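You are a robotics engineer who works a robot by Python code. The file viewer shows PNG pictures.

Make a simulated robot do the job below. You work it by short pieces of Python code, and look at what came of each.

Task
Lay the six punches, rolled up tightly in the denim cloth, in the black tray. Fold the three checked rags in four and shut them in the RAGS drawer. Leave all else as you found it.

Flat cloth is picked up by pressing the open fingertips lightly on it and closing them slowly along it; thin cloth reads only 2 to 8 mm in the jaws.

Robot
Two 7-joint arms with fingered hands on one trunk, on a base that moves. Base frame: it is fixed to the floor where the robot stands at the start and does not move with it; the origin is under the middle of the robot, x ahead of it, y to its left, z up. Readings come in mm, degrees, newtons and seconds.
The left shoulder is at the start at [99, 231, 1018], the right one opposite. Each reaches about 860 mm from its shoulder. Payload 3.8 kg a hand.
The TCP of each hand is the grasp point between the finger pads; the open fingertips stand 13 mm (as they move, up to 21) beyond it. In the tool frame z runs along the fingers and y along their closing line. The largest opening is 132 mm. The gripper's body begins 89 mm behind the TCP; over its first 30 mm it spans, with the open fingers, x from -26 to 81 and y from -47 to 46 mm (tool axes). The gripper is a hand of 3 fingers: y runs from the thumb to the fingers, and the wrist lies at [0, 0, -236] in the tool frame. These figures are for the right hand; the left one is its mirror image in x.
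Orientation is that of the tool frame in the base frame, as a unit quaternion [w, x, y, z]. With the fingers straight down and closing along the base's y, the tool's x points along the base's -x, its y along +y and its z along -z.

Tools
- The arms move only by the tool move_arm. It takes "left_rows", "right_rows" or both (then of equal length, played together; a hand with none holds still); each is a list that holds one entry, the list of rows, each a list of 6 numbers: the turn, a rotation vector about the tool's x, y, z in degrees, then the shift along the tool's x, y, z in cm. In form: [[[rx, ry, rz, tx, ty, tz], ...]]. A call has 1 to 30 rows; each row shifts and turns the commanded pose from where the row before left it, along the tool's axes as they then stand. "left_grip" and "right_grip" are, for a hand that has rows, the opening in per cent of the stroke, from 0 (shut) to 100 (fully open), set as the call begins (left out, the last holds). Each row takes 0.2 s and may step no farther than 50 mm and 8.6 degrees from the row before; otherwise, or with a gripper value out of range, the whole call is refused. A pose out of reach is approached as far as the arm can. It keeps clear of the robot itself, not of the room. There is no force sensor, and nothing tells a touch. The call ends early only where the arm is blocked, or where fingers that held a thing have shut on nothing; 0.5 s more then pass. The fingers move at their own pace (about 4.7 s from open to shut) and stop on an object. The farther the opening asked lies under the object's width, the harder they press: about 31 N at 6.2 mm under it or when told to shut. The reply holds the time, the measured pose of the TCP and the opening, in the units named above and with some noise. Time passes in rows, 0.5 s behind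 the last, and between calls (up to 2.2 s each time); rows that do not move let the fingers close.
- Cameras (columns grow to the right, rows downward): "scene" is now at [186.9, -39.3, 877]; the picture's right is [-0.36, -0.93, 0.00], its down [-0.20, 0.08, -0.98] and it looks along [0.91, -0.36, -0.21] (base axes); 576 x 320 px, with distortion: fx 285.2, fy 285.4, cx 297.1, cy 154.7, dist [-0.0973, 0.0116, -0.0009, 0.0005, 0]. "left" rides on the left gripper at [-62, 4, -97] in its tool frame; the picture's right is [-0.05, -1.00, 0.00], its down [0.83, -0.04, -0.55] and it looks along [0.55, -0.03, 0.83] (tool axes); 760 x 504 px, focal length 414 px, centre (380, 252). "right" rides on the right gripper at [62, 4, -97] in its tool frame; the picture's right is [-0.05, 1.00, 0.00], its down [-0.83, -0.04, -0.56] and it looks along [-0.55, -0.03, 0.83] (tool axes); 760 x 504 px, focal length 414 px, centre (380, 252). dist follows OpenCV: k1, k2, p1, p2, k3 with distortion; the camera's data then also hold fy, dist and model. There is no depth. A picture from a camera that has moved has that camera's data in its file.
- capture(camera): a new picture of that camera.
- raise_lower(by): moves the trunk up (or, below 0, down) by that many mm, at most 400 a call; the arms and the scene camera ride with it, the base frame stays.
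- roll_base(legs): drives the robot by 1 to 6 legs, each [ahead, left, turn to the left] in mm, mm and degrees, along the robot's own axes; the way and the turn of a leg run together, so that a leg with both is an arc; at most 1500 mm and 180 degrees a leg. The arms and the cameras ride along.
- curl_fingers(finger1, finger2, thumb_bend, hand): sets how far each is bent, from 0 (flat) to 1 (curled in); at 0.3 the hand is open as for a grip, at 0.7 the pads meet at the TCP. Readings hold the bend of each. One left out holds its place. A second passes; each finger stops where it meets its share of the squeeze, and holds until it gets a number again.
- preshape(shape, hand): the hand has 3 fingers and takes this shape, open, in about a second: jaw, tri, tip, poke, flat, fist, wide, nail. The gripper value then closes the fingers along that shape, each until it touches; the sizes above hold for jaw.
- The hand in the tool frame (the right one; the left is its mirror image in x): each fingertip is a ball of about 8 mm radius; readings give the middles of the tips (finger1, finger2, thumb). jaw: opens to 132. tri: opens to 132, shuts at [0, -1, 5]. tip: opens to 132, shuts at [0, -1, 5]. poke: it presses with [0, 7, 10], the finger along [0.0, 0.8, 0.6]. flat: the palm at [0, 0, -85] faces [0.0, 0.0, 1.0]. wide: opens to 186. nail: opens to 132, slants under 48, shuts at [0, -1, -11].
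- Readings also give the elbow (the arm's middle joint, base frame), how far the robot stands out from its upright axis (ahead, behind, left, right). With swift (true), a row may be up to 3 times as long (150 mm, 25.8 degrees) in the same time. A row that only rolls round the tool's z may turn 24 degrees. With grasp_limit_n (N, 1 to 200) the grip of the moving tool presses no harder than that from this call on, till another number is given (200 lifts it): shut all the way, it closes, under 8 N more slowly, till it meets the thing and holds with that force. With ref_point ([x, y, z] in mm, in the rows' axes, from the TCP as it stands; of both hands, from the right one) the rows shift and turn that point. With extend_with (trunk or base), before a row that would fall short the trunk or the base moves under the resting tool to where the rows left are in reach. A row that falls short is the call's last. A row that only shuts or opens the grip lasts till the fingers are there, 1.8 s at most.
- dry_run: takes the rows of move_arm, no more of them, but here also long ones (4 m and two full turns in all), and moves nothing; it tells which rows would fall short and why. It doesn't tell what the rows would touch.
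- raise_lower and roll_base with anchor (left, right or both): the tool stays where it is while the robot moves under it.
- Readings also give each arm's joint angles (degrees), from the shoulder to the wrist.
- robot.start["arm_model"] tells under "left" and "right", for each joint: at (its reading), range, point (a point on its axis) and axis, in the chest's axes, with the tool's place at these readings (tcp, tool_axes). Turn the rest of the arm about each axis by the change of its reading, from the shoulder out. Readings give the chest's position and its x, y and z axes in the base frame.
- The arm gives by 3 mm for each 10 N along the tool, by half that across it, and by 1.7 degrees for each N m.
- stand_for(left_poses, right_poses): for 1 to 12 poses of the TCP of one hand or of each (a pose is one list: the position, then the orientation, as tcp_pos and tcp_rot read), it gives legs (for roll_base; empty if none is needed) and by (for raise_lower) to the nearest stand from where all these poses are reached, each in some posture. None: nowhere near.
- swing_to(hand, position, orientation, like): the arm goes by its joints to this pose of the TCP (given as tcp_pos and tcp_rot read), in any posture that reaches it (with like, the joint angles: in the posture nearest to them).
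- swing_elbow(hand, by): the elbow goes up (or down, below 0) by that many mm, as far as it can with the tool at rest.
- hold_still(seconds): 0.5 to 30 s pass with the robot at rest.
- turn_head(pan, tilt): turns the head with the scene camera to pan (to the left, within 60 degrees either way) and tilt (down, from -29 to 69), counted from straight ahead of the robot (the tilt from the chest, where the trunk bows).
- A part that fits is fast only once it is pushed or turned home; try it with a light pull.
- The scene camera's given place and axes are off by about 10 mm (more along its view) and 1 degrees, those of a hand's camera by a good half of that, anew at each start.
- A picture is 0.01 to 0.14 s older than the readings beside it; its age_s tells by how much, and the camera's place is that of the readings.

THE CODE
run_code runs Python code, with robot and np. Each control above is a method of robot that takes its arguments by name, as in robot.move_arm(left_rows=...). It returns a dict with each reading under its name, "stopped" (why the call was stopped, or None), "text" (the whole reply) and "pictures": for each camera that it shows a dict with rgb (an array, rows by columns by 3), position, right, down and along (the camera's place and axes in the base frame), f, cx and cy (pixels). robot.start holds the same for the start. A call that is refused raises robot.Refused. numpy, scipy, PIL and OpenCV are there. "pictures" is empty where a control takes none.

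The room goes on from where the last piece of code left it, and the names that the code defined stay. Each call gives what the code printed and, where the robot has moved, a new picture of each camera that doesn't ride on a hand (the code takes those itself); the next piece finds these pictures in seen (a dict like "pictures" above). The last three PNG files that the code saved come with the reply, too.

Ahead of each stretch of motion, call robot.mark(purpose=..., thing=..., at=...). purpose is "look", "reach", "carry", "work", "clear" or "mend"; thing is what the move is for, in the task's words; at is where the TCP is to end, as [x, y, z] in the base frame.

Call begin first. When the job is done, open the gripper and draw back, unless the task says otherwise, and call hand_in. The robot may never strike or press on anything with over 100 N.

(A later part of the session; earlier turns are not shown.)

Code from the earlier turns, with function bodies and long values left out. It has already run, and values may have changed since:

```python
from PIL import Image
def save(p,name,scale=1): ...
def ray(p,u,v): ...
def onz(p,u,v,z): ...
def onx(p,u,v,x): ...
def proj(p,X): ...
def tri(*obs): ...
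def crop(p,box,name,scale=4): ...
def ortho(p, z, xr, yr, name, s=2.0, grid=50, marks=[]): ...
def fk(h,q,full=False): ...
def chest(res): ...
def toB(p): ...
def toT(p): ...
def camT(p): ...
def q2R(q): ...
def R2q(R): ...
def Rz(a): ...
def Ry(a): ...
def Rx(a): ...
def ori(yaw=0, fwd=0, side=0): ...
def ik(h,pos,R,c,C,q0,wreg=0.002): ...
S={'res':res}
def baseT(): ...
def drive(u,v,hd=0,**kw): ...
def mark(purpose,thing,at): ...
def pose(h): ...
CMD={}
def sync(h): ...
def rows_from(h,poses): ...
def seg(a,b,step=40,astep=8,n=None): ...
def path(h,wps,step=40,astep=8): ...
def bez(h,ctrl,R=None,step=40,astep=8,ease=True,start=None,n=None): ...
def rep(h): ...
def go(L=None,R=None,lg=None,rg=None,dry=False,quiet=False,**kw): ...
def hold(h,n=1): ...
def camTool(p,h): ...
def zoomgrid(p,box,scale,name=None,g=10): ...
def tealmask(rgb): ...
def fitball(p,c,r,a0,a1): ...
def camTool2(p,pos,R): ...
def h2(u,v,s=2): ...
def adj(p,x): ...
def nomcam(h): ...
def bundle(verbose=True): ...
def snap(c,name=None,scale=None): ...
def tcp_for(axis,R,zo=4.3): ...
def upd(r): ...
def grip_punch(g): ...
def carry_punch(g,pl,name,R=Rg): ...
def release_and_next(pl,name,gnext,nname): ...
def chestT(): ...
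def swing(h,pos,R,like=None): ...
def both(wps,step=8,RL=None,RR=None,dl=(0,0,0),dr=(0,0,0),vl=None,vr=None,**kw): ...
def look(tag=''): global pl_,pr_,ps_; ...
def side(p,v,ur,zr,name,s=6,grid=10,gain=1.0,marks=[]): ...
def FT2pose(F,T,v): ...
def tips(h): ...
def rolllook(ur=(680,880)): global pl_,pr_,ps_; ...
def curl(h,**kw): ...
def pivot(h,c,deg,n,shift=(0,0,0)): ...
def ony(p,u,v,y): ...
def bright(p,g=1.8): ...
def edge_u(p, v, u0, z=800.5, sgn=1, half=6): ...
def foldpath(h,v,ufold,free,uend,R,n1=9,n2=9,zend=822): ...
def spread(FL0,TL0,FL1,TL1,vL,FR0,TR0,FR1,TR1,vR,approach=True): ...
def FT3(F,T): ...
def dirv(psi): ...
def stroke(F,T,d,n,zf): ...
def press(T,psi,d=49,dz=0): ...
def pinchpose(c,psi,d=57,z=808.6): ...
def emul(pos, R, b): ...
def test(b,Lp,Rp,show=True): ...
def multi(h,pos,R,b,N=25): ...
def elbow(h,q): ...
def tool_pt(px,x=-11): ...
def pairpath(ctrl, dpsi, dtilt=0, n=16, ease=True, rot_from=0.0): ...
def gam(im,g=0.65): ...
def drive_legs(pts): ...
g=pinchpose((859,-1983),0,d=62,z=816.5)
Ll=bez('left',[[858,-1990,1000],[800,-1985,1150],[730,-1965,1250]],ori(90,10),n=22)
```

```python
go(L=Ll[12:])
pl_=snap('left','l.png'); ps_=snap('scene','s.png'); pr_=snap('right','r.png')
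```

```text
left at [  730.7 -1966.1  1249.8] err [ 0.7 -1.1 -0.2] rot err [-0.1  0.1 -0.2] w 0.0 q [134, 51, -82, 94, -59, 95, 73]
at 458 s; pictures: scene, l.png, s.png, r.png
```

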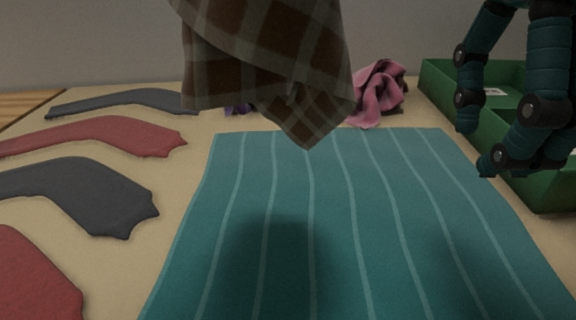

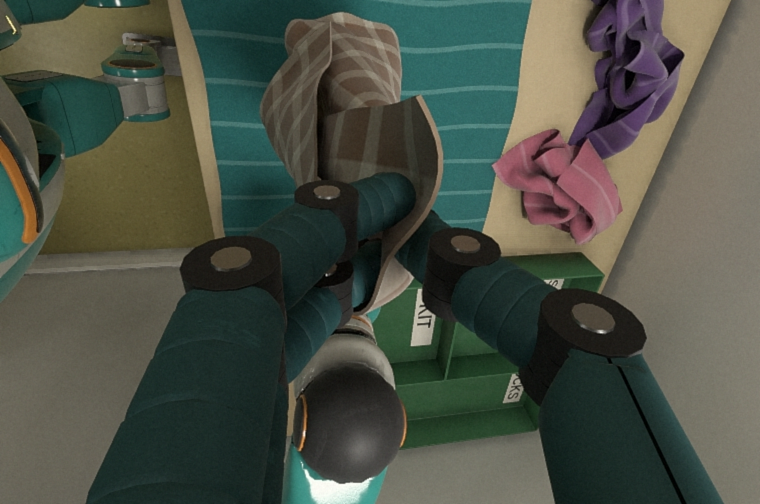

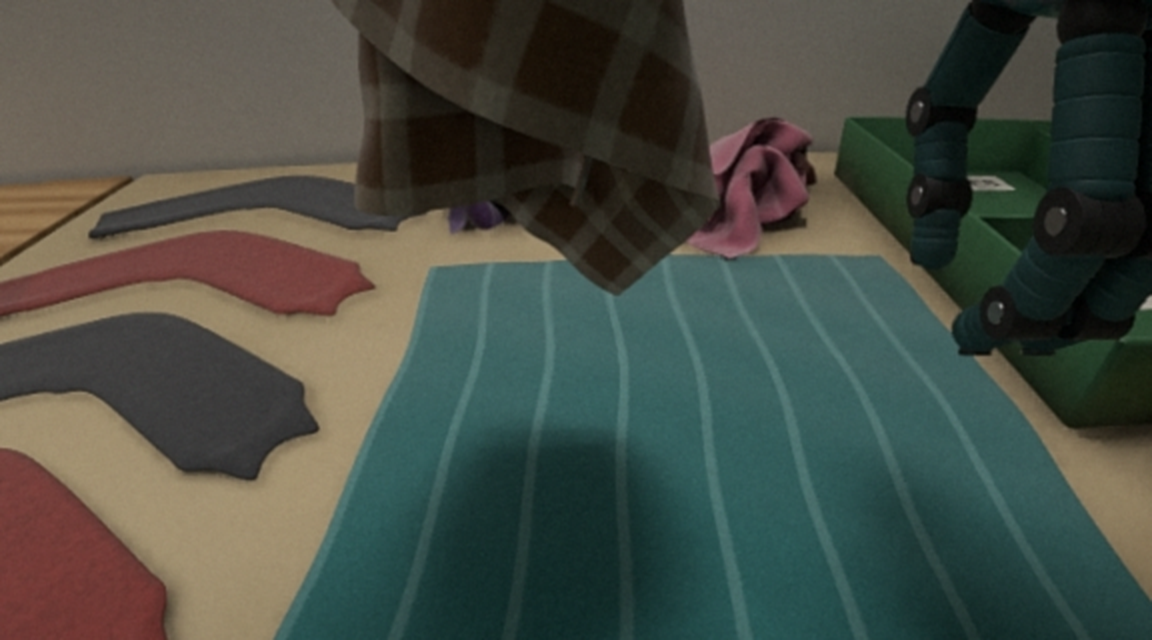

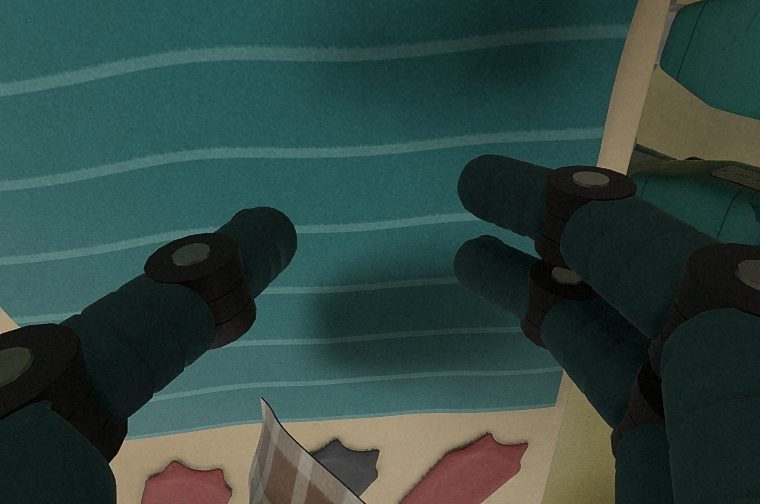

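```python
mark('carry','brown rag',[720,-520,1250])
drive_legs([(60,-1520,0),(60,-740,0),(300,-570,0)])
r=upd(robot.turn_head(pan=10,tilt=0))
rep('left');rep('right')
look()
```

```text
base [ 324.  -583.3   -0.8] None
left at [ 719.5 -541.7 1249.9] err [ 0.8  0.5 -0.6] rot err [-0.   0.2 -0. ] w 0.0 q [134, 51, -82, 94, -59, 95, 73]
right at [ 707.6 -715.8  944.8] err [ 0.7  0.3 -0.4] rot err [-0.2 -0.   0. ] w 39.8 q [87, 56, -76, 115, -88, 84, 78]
at 474 s; pictures: scene, l.png, r.png, s.png
```

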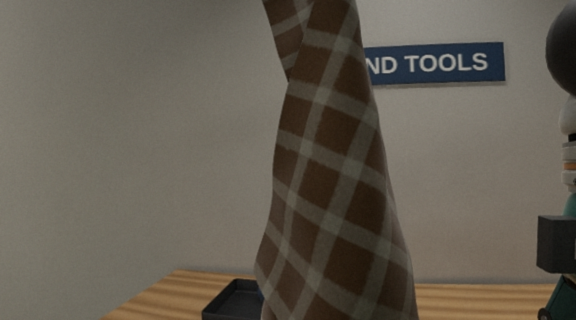

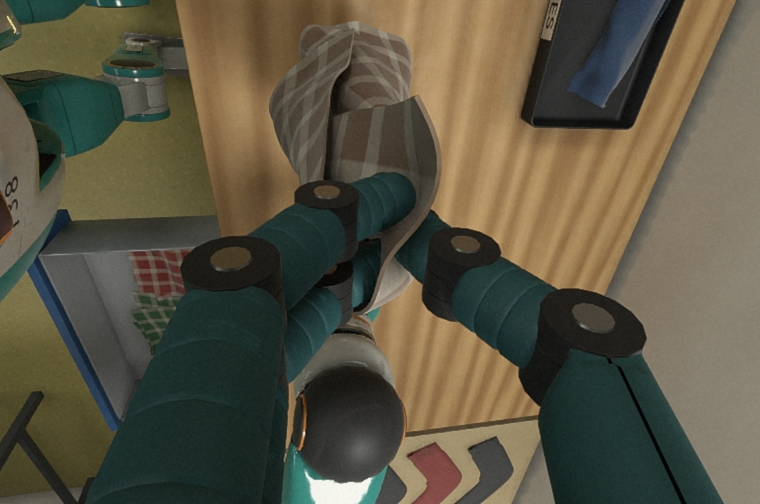

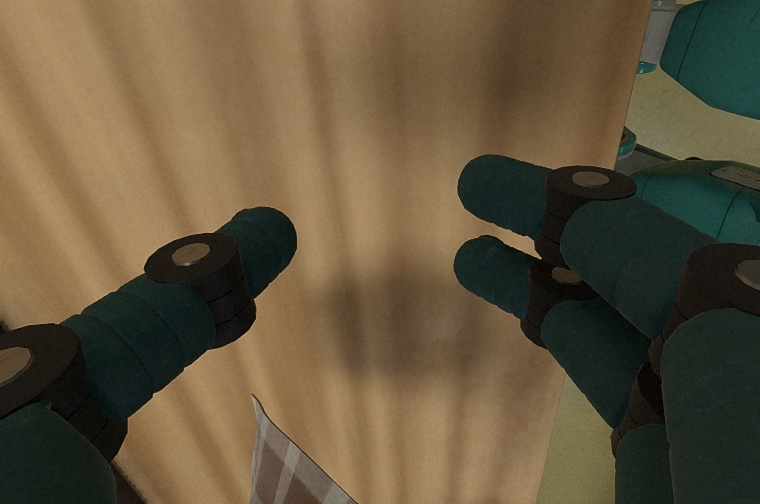

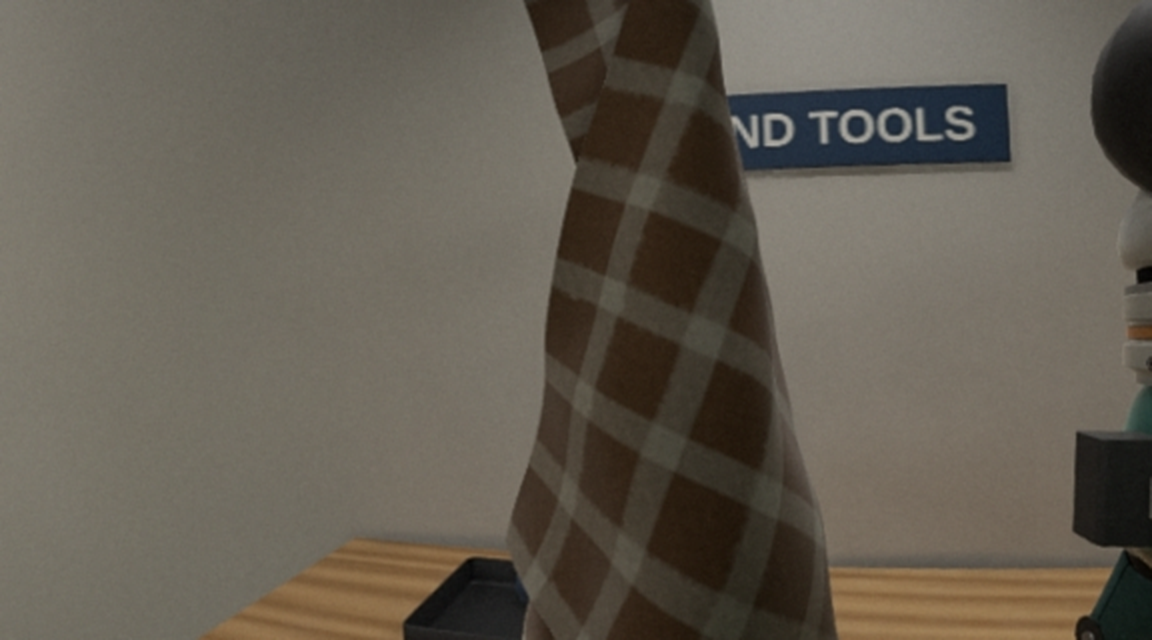

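```python
print('C2',tri((pl_,355,25),(ps_,*h2(507,535))))
print('C3',tri((pr_,253,395),(pl_,*proj(pl_,np.array([[760,-590,880.]]))[0])))
c0,C0=chestT(); b=baseT()
ql=np.array(S['res']['left_joint angles']); qr=np.array(S['res']['right_joint angles'])
for pos in [(780,-450,1240),(800,-400,1240),(830,-420,1240)]:
    for th in (100,120,135):
        q,e=ik('left',pos,ori(90+th,0),c0,C0,ql+[0,0,0,0,0,0,90]); print(pos,th,np.round(q).astype(int).tolist(),round(e))
for pos in [(740,-480,950),(770,-450,950)]:
    for al in (20,35,50):
        for sd in (50,70):
            q,e=ik('right',pos,Rz(al-90)@ori(90,0,sd),c0,C0,qr); print(pos,al,sd,np.round(q).astype(int).tolist(),round(e))
```

```text
C2 (array([ 727.8, -501.6, 1040.8]), [3.2, 3.2])
C3 (array([ 770. , -591.8,  887. ]), [11.2, 11.2])
(780, -450, 1240) 100 [127, 56, -86, 80, -57, 103, 154] 0
(780, -450, 1240) 120 [134, 56, -98, 80, -51, 98, 170] 0
(780, -450, 1240) 135 [153, 48, -132, 79, -30, 85, 170] 0
(800, -400, 1240) 100 [126, 60, -87, 76, -60, 105, 146] 0
(800, -400, 1240) 120 [127, 60, -90, 76, -58, 104, 166] 0
(800, -400, 1240) 135 [145, 55, -122, 76, -41, 91, 170] 0
(830, -420, 1240) 100 [125, 53, -87, 66, -61, 106, 143] 0
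(830, -420, 1240) 120 [126, 53, -90, 66, -60, 105, 162] 0
(830, -420, 1240) 135 [138, 50, -114, 66, -45, 95, 170] 0
(740, -480, 950) 20 50 [71, 17, -71, 118, -162, 96, 170] 3
(740, -480, 950) 20 70 [77, 22, -73, 120, -162, 91, 170] 90
(740, -480, 950) 35 50 [62, 22, -63, 121, -161, 84, 149] 0
(740, -480, 950) 35 70 [-4, -21, -24, 120, -162, 53, 52] 53
(740, -480, 950) 50 50 [59, 28, -58, 121, -149, 70, 132] 0
(740, -480, 950) 50 70 [15, -2, -31, 122, -162, 61, 77] 0
(770, -450, 950) 20 50 [73, 13, -70, 108, -162, 91, 168] 0
(770, -450, 950) 20 70 [80, 18, -74, 110, -162, 85, 170] 84
(770, -450, 950) 35 50 [66, 18, -63, 112, -159, 79, 149] 0
(770, -450, 950) 35 70 [5, -21, -22, 112, -162, 50, 55] 60
(770, -450, 950) 50 50 [63, 24, -59, 111, -148, 66, 131] 0
(770, -450, 950) 50 70 [20, -7, -29, 113, -162, 59, 75] 3
at 474 s; pictures: none, as the robot has not moved
```

```python
pH0=ps_
mark('look','brown rag',CMD['left'][0])
r=upd(robot.turn_head(pan=10,tilt=24))
ps_=snap('scene','s.png'); pH1=ps_
gam(Image.fromarray(pl_['rgb']).crop((255,5,445,200)).resize((950,975),Image.BICUBIC),0.8).save('cl.png')
gam(Image.fromarray(ps_['rgb']).crop((200,0,460,260)).resize((1040,1040),Image.BICUBIC),0.6).save('cs.png')
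```

```text
at 475 s; pictures: scene, s.png, cl.png, cs.png
```

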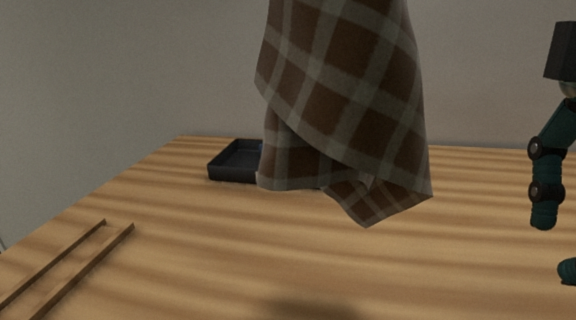

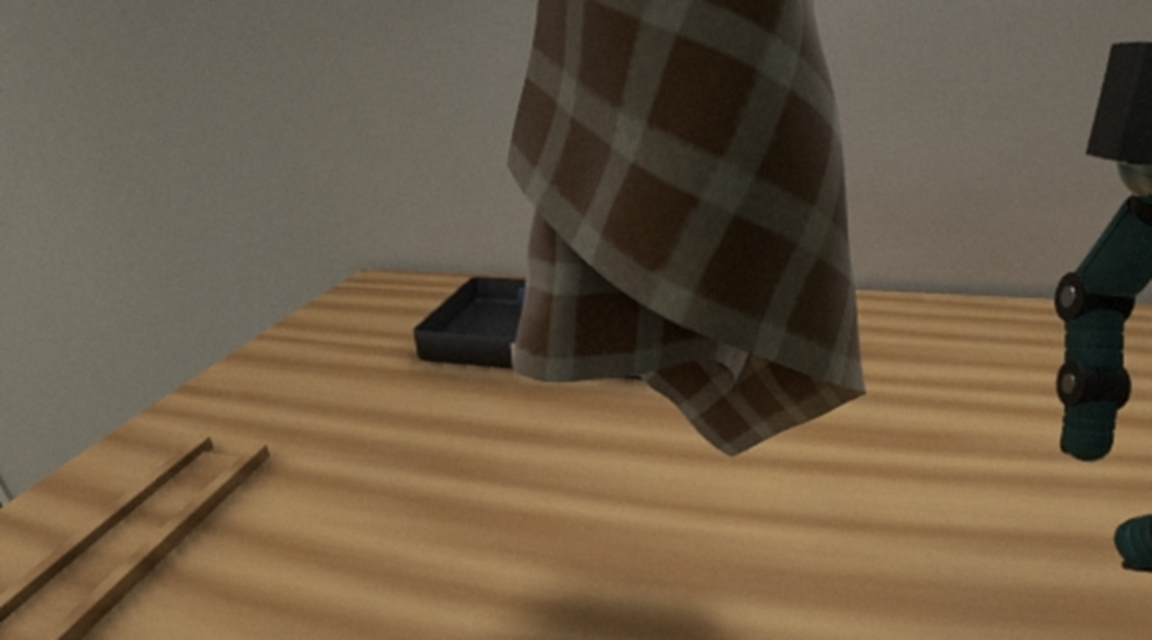

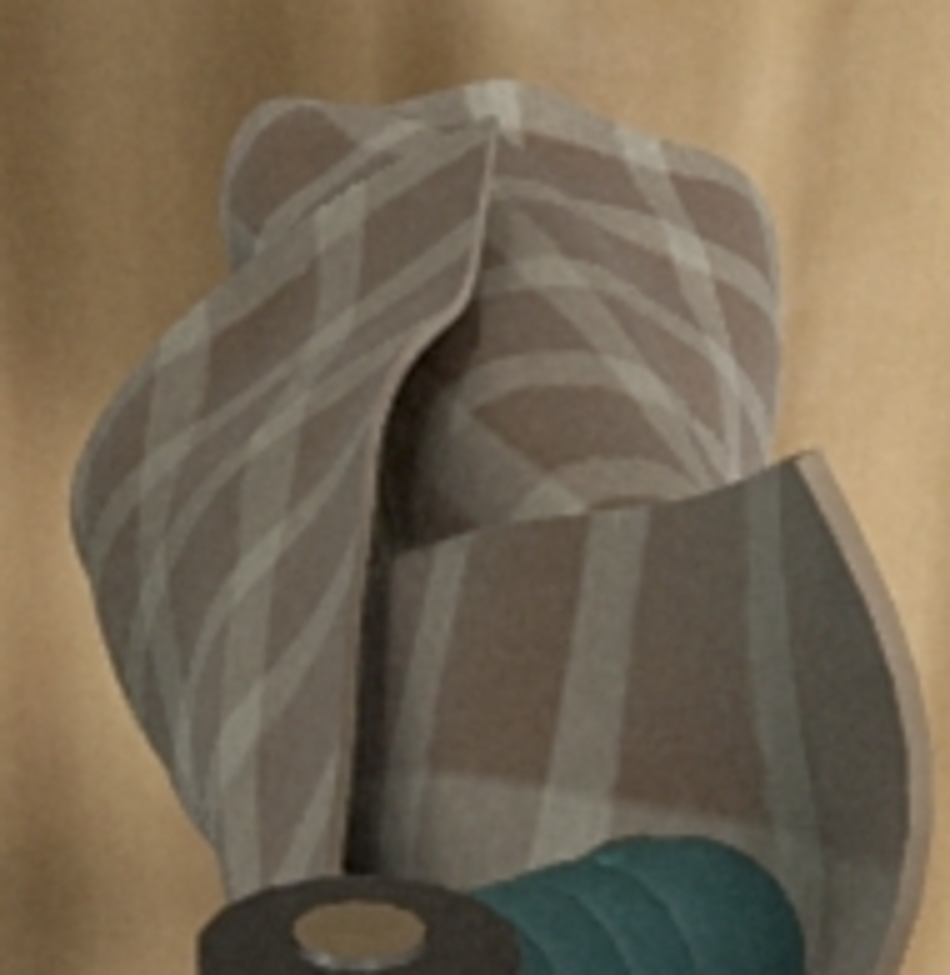

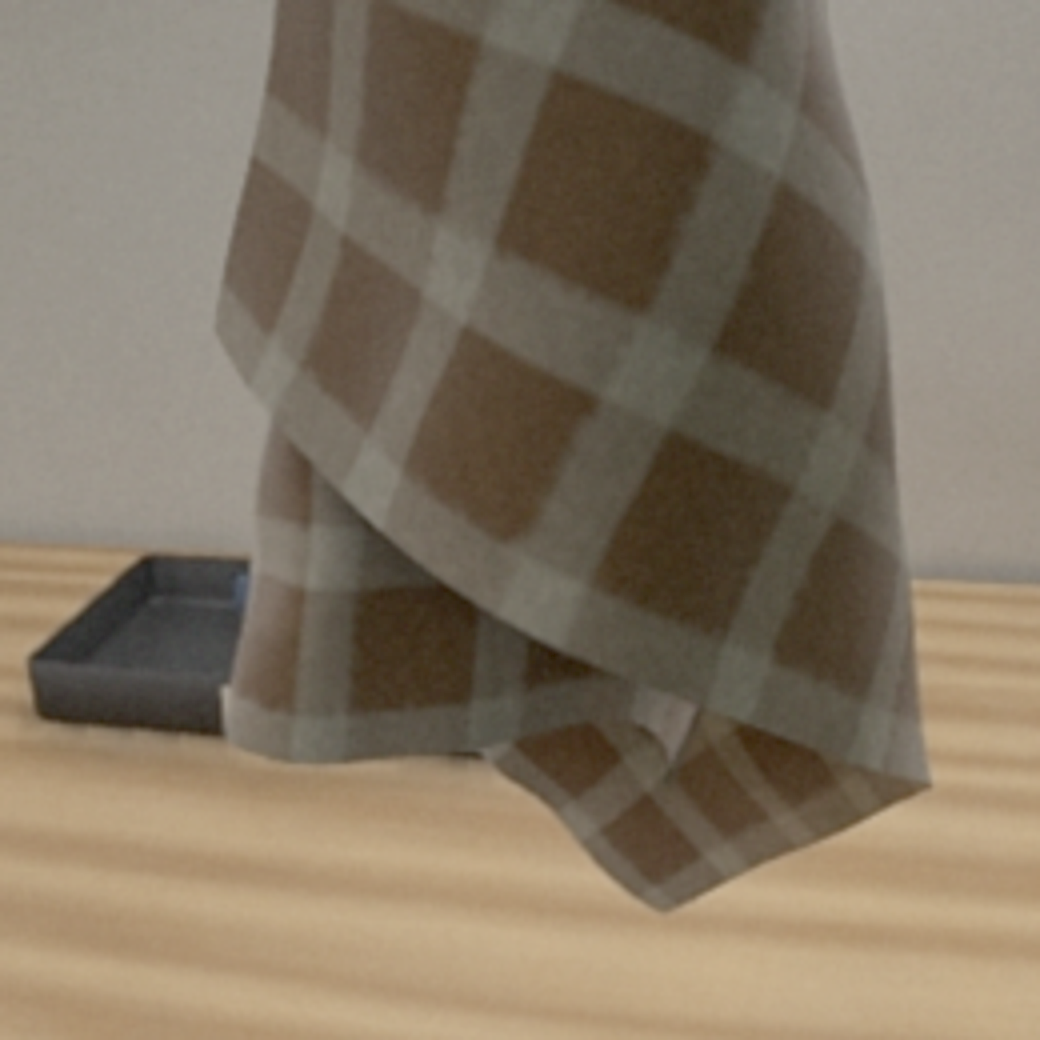

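```python
Ll=bez('left',[[780,-470,1235],[830,-435,1200]],ori(90+132),n=18)
Rr=bez('right',[[700,-650,1000],[700,-540,1040]],Rz(25-90)@ori(90,0,20),n=18)
mark('reach','brown rag corner',[790,-455,990])
go(L=Ll,R=Rr,dry=True)
```

```text
every row is in reach
left fingertips at the last pose, as now bent (base frame): [[771.0, -535.0, 1193.0], [790.0, -521.0, 1193.0], [775.0, -520.0, 1194.0]]
right fingertips at the last pose, as now bent (base frame): [[619.0, -590.0, 1030.0], [641.0, -582.0, 1038.0], [648.0, -640.0, 1036.0]]
at 475 s; pictures: scene
```

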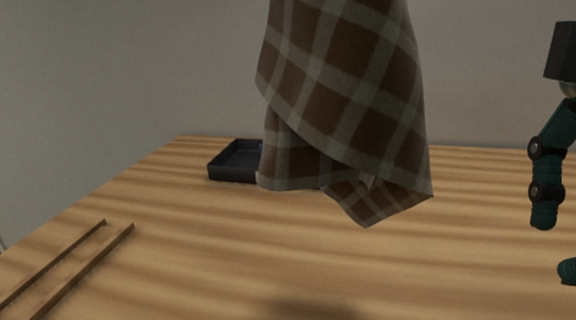

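```python
Rr=bez('right',[[705,-690,990],[700,-620,1020]],Rz(35-90)@ori(90,0,20),n=18)
go(L=Ll,R=Rr,rg=36)
r=upd(robot.turn_head(pan=18,tilt=18))
look()
```

```text
Traceback (most recent call last):
  File "code185", line 2, in <module>
    go(L=Ll,R=Rr,rg=36)
    ~~^^^^^^^^^^^^^^^^^
  File "code10", line 58, in go
    r=upd(robot.move_arm(**a,**kw))
          ~~~~~~~~~~~~~~^^^^^^^^^^
Refused: row 7 steps farther than a row can; nothing moved
at 476 s; pictures: scene
```

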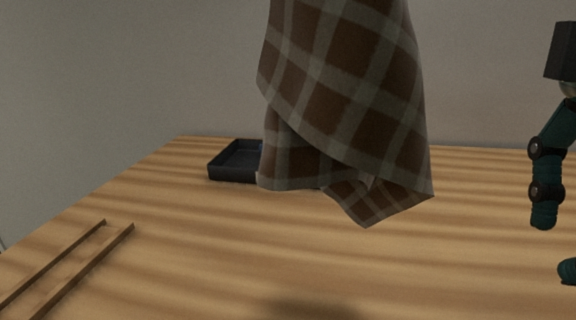

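```python
Ll=bez('left',[[780,-470,1235],[830,-435,1200]],ori(90+132),n=22)
Rr=bez('right',[[705,-690,990],[700,-620,1020]],Rz(35-90)@ori(90,0,20),n=22)
go(L=Ll,R=Rr,rg=36)
r=upd(robot.turn_head(pan=18,tilt=18))
look()
```

```text
left at [ 830.6 -434.6 1199.1] err [ 0.6  0.4 -0.9] rot err [0.  0.  0.3] w 0.0 q [132, 52, -107, 72, -50, 92, 173]
right at [ 700.7 -620.2 1019.3] err [ 0.7 -0.2 -0.7] rot err [-0.1 -0.   0.1] w 37.2 q [94, 51, -70, 127, -100, 80, 152]
at 483 s; pictures: scene, l.png, r.png, s.png
```

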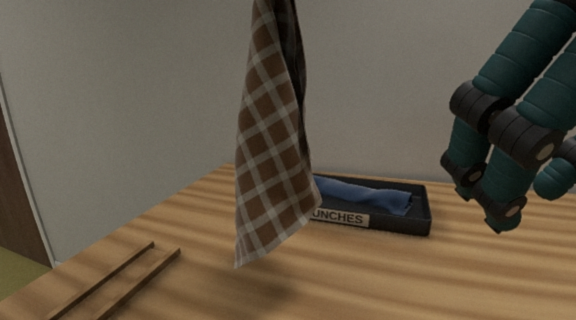

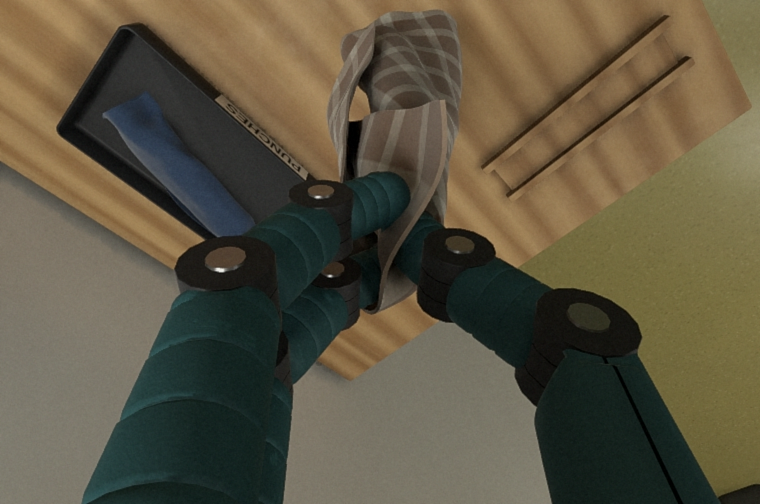

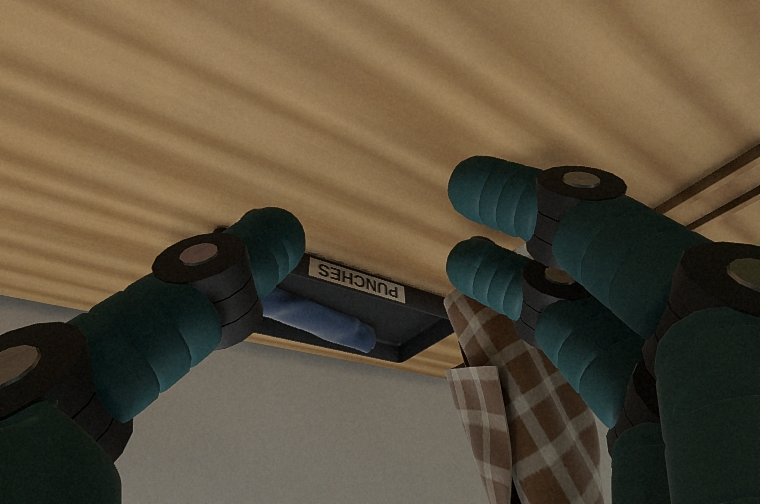

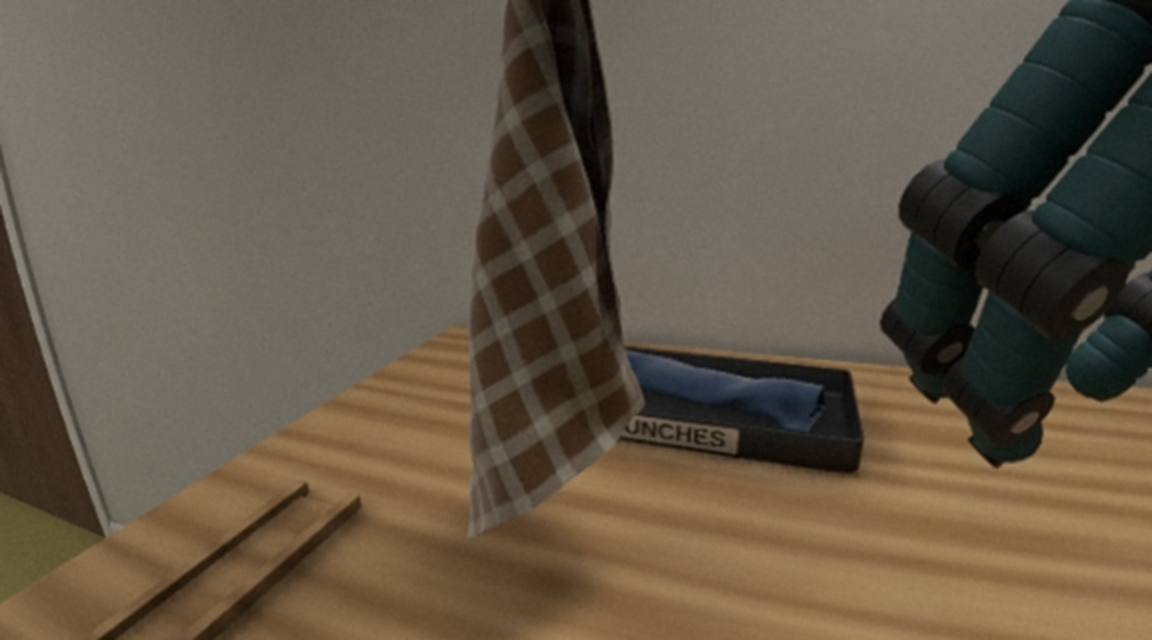

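```python
C2=tri((pl_,375,22),(pr_,498,367)); print(C2, proj(ps_,C2[0][None])*2)
gam(zoomgrid(pl_,(315,0,475,200),5,None),0.8).save('z1.png')
gam(zoomgrid(pr_,(430,280,620,504),5,None),0.6).save('z2.png')
gam(ortho(pl_,C2[0][2],(740,900),(-520,-360),None,s=6,grid=10,marks=[C2[0]]),0.8).save('ol.png')
```

```text
(array([ 806.2, -469.7,  986.1]), [3.9, 3.9]) [[610.2 326. ]]
at 483 s; pictures: z1.png, z2.png, ol.png
```

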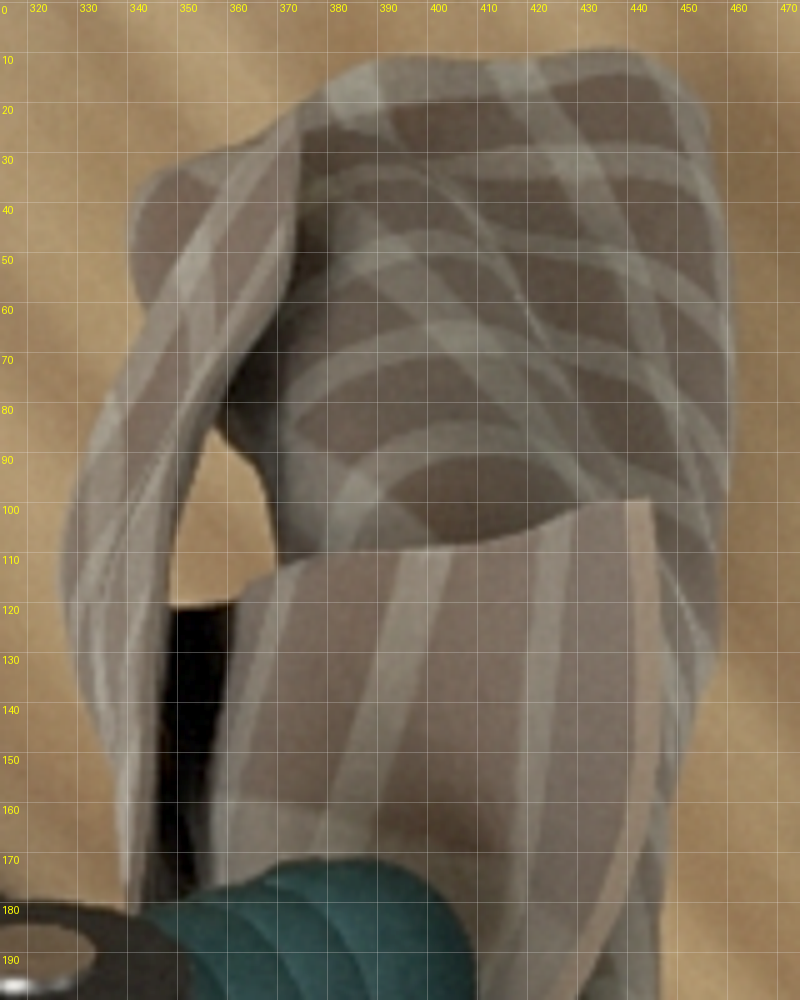

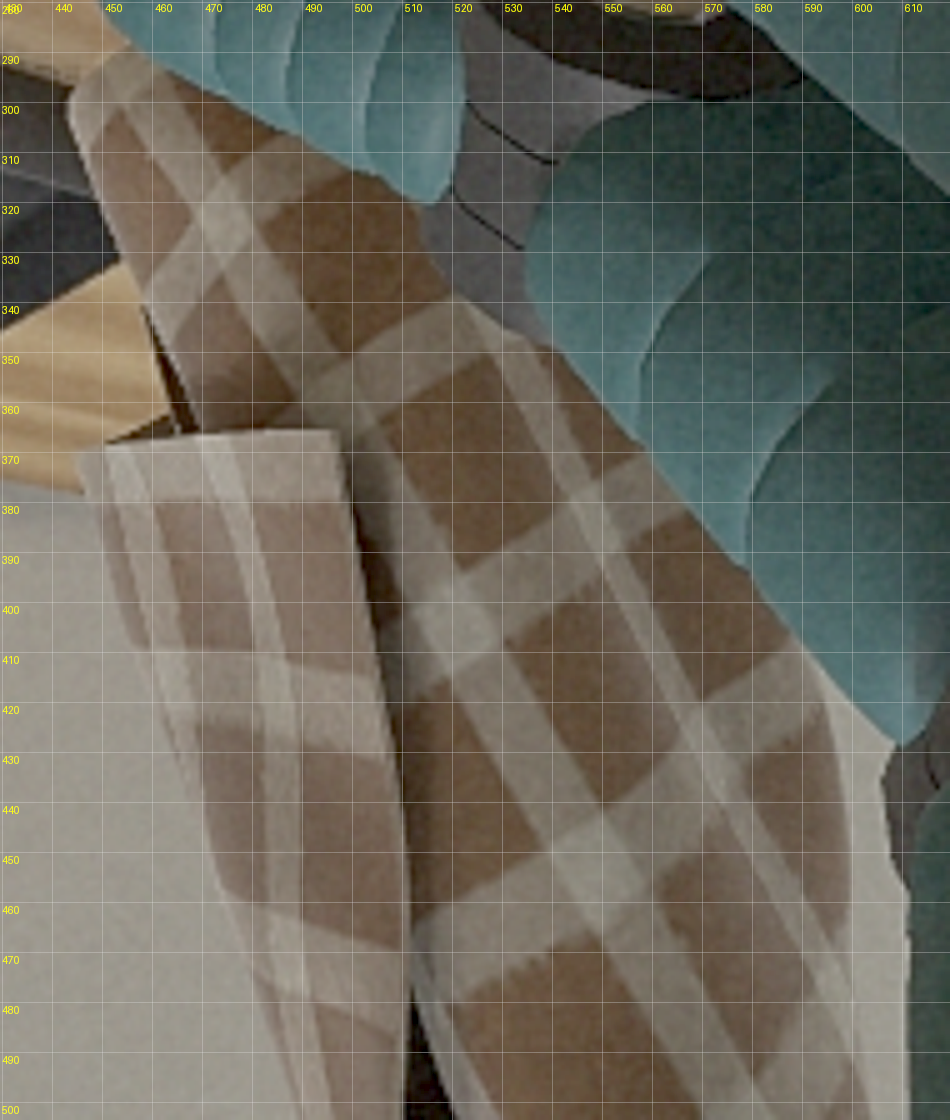

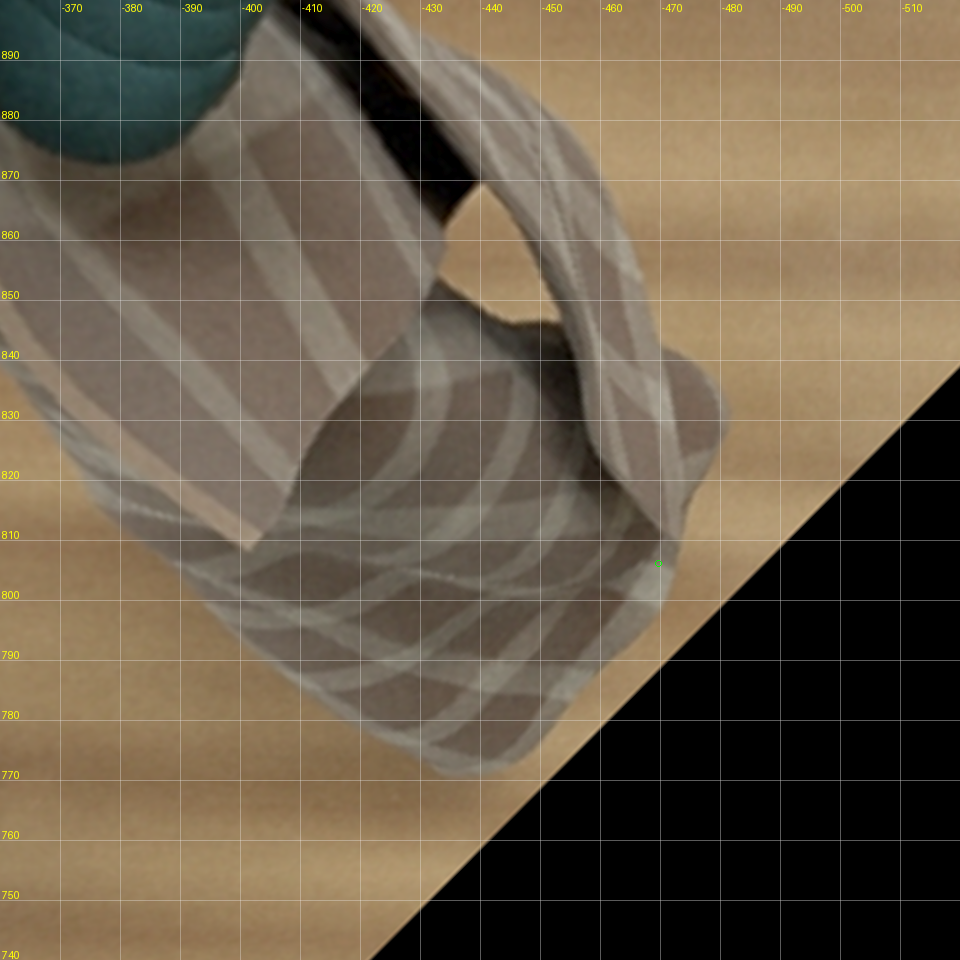

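```python
def fpose(Fm,a,tilt,w):
    R=Rz(a-90)@ori(90,0,tilt); return np.array(Fm,float)-R@np.array([0,w/2+8.1,5.5]),R
pre=fpose((778,-470,1030),22,35,40); print(pre[0])
Rr=bez('right',[[740,-540,1035],pre[0]],pre[1],n=10)
go(R=Rr,dry=True)
```

```text
[ 785.6 -497.2 1034.5]
every row is in reach
right fingertips at the last pose, as now bent (base frame): [[713.0, -557.0, 1023.0], [732.0, -552.0, 1037.0], [736.0, -605.0, 1031.0]]
at 483 s; pictures: scene
```

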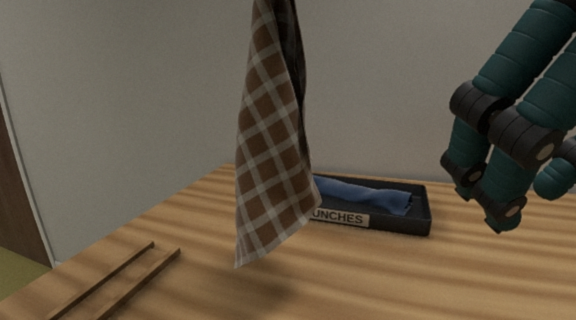

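```python
pC_r=pr_
go(R=Rr,rg=40)
look()
gam(Image.fromarray(pr_['rgb']),0.7).save('r.png')
print(tips('right'))
```

```text
right at [ 786.5 -496.1 1034.2] err [ 0.9  1.1 -0.3] rot err [-0.2  0.  -0.1] w 40.8 q [100, 29, -74, 107, -118, 80, 168]
[[ 769.3 -473.1 1022.9]
 [ 788.6 -465.7 1036.8]
 [ 798.7 -522.1 1031.2]]
at 485 s; pictures: scene, l.png, s.png, r.png
```

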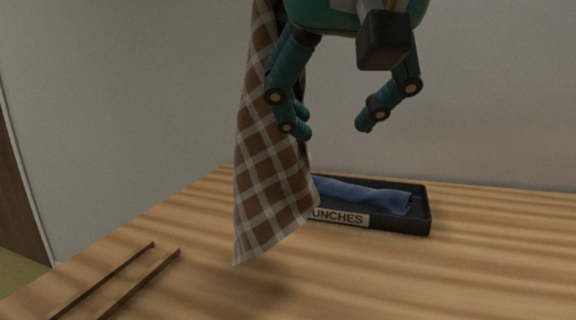

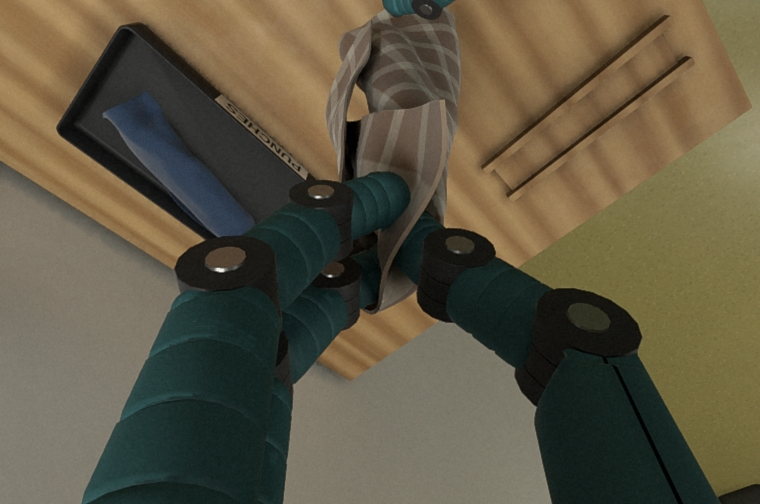

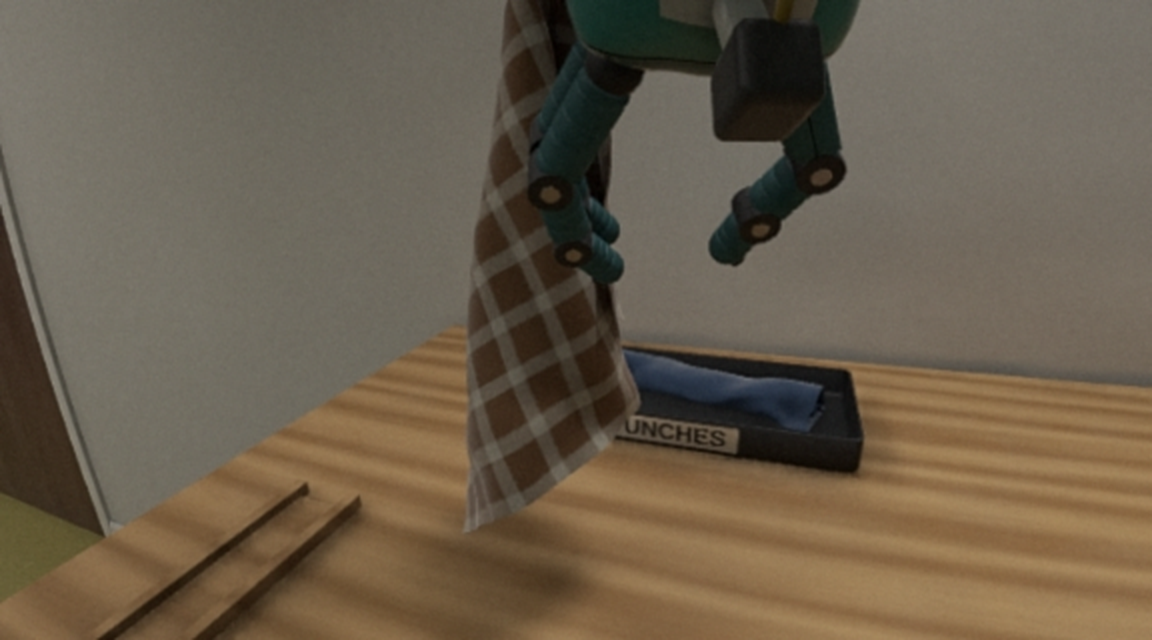

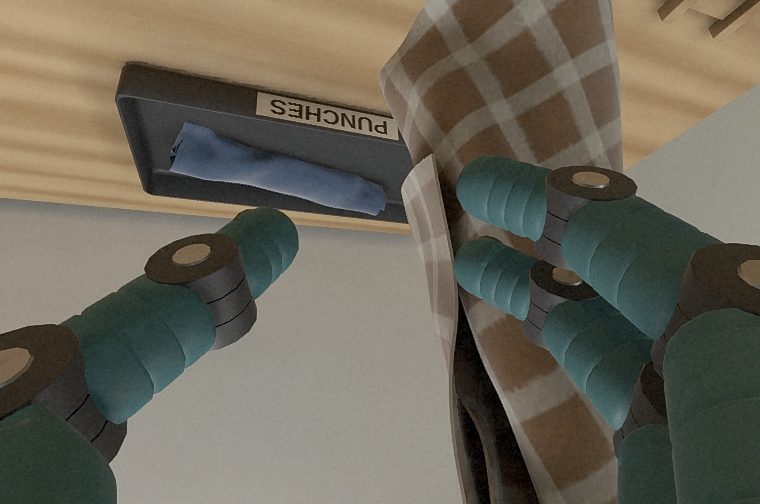

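```python
gam(zoomgrid(pr_,(370,20,560,400),3,None,g=20),0.6).save('z2.png')
C2=tri((pC_r,498,366),(pr_,432,153)); print(C2)
def epi(pa,px,pb,ds=(150,300)):
    o,d=ray(pa,*px); return [(int(t),np.round(proj(pb,(o+d*t)[None])[0]).astype(int).tolist(),np.round(o+d*t).astype(int).tolist()) for t in np.linspace(*ds,7)]
for px in [(506,423),(511,478),(521,403),(550,452),(475,324),(550,387)]:
    print(px,epi(pC_r,px,pr_,(225,285)))
```

```text
(array([ 804.2, -467.6,  986.6]), [1.7, 1.7])
(506, 423) [(225, [375, 209], [776, -500, 1029]), (235, [394, 216], [782, -493, 1027]), (245, [410, 222], [789, -485, 1025]), (255, [424, 227], [795, -478, 1022]), (265, [436, 232], [802, -471, 1020]), (275, [447, 236], [808, -464, 1018]), (285, [456, 239], [815, -456, 1015])]
(511, 478) [(225, [378, 312], [780, -498, 1052]), (235, [398, 315], [787, -491, 1051]), (245, [414, 317], [794, -483, 1050]), (255, [428, 319], [800, -476, 1048]), (265, [441, 321], [807, -469, 1047]), (275, [451, 322], [814, -461, 1046]), (285, [461, 324], [820, -454, 1044])]
(521, 403) [(225, [403, 163], [768, -496, 1021]), (235, [422, 172], [774, -488, 1019]), (245, [437, 180], [780, -481, 1016]), (255, [451, 187], [786, -473, 1013]), (265, [462, 193], [792, -466, 1011]), (275, [472, 198], [798, -459, 1008]), (285, [481, 203], [805, -451, 1005])]
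(550, 452) [(225, [454, 252], [765, -487, 1043]), (235, [472, 258], [771, -479, 1041]), (245, [487, 263], [777, -471, 1040]), (255, [499, 267], [783, -463, 1038]), (265, [510, 271], [789, -456, 1036]), (275, [519, 274], [794, -448, 1034]), (285, [527, 277], [800, -440, 1033])]
(475, 324) [(225, [315, 21], [770, -516, 984]), (235, [336, 36], [776, -510, 979]), (245, [353, 48], [782, -503, 975]), (255, [368, 59], [788, -497, 971]), (265, [381, 68], [795, -490, 966]), (275, [392, 76], [801, -484, 962]), (285, [402, 83], [807, -477, 957])]
(550, 387) [(225, [460, 113], [755, -488, 1016]), (235, [477, 126], [761, -480, 1013]), (245, [492, 137], [766, -472, 1010]), (255, [504, 146], [772, -465, 1007]), (265, [514, 153], [777, -457, 1004]), (275, [523, 160], [783, -449, 1001]), (285, [531, 166], [788, -441, 998])]
at 485 s; pictures: z2.png
```

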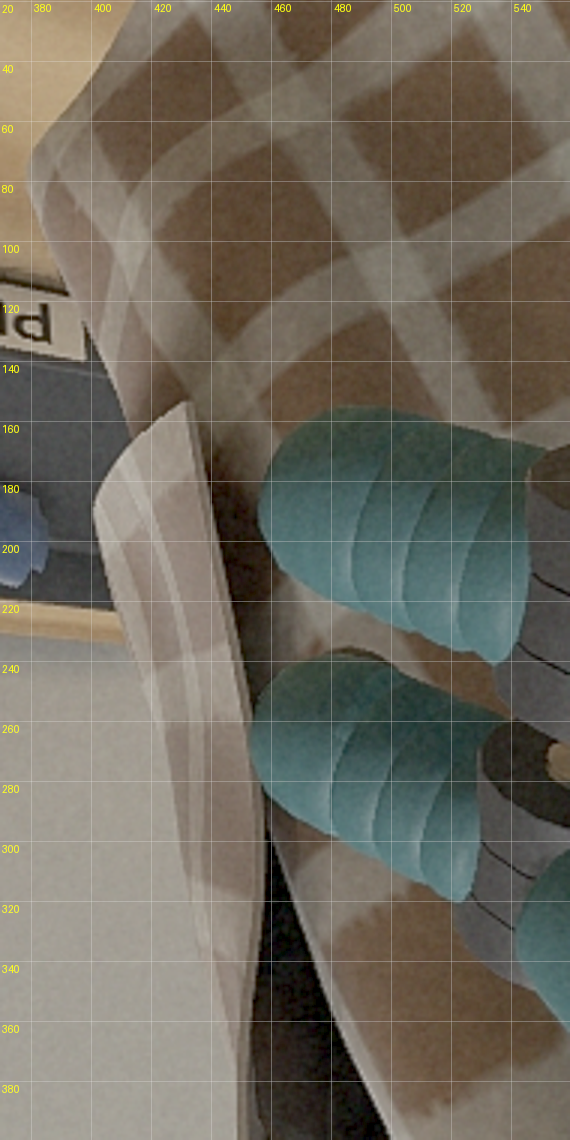

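```python
curve=np.array([(374,25),(373,45),(371,58),(360,75),(353,92),(349,108),(347,130),(346,155),(343,180)],float)
cs=np.concatenate([np.linspace(curve[i],curve[i+1],12) for i in range(len(curve)-1)])
for px in [(432,153),(449,237),(458,320),(452,380),(453,430),(462,500)]:
    o,d=ray(pr_,*px); ts=np.linspace(90,190,201); P=o+d[None]*ts[:,None]; uv=proj(pl_,P)
    D=np.linalg.norm(uv[:,None]-cs[None],axis=2).min(1); k=D.argmin(); print(px,np.round(P[k]),ts[k],round(D[k],1))
for px in [(476,350),(502,400),(528,470)]:
    o,d=ray(pr_,*px); print(px,[np.round(o+d*t).astype(int).tolist() for t in (130,145,160)])
print(pr_['position'])
```

```text
(432, 153) [ 828. -456.  970.] 182.5 2.4
(449, 237) [ 821. -456. 1012.] 156.5 9.5
(458, 320) [ 816. -458. 1044.] 142.0 12.2
(452, 380) [ 816. -462. 1063.] 136.5 6.8
(453, 430) [ 863. -437. 1079.] 190.0 3.5
(462, 500) [ 861. -437. 1104.] 190.0 5.2
(476, 350) [[805, -459, 1056], [818, -451, 1054], [830, -443, 1052]]
(502, 400) [[803, -453, 1070], [815, -445, 1069], [828, -436, 1069]]
(528, 470) [[800, -450, 1087], [812, -441, 1089], [824, -432, 1091]]
[ 696.2 -527.5 1073.9]
at 485 s; pictures: none, as the robot has not moved
```

```python
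pC_r2=pr_
pre=fpose((803,-454,1086),25,50,40)
Rr=bez('right',[[790,-492,1075],pre[0]],pre[1],n=7)
go(R=Rr,dry=True)
go(R=Rr)
look()
gam(Image.fromarray(pr_['rgb']),0.7).save('r.png')
print(tips('right'))
```

```text
every row is in reach
right fingertips at the last pose, as now bent (base frame): [[741.0, -542.0, 1076.0], [756.0, -537.0, 1095.0], [766.0, -593.0, 1086.0]]
right at [ 811.8 -481.2 1089.7] err [0.8 0.  0.2] rot err [-0.1  0.  -0.2] w 40.8 q [93, 28, -64, 110, -136, 84, 164]
[[ 796.3 -457.8 1076.9]
 [ 811.3 -451.3 1095.7]
 [ 826.  -506.3 1087.2]]
at 487 s; pictures: scene, l.png, s.png, r.png
```

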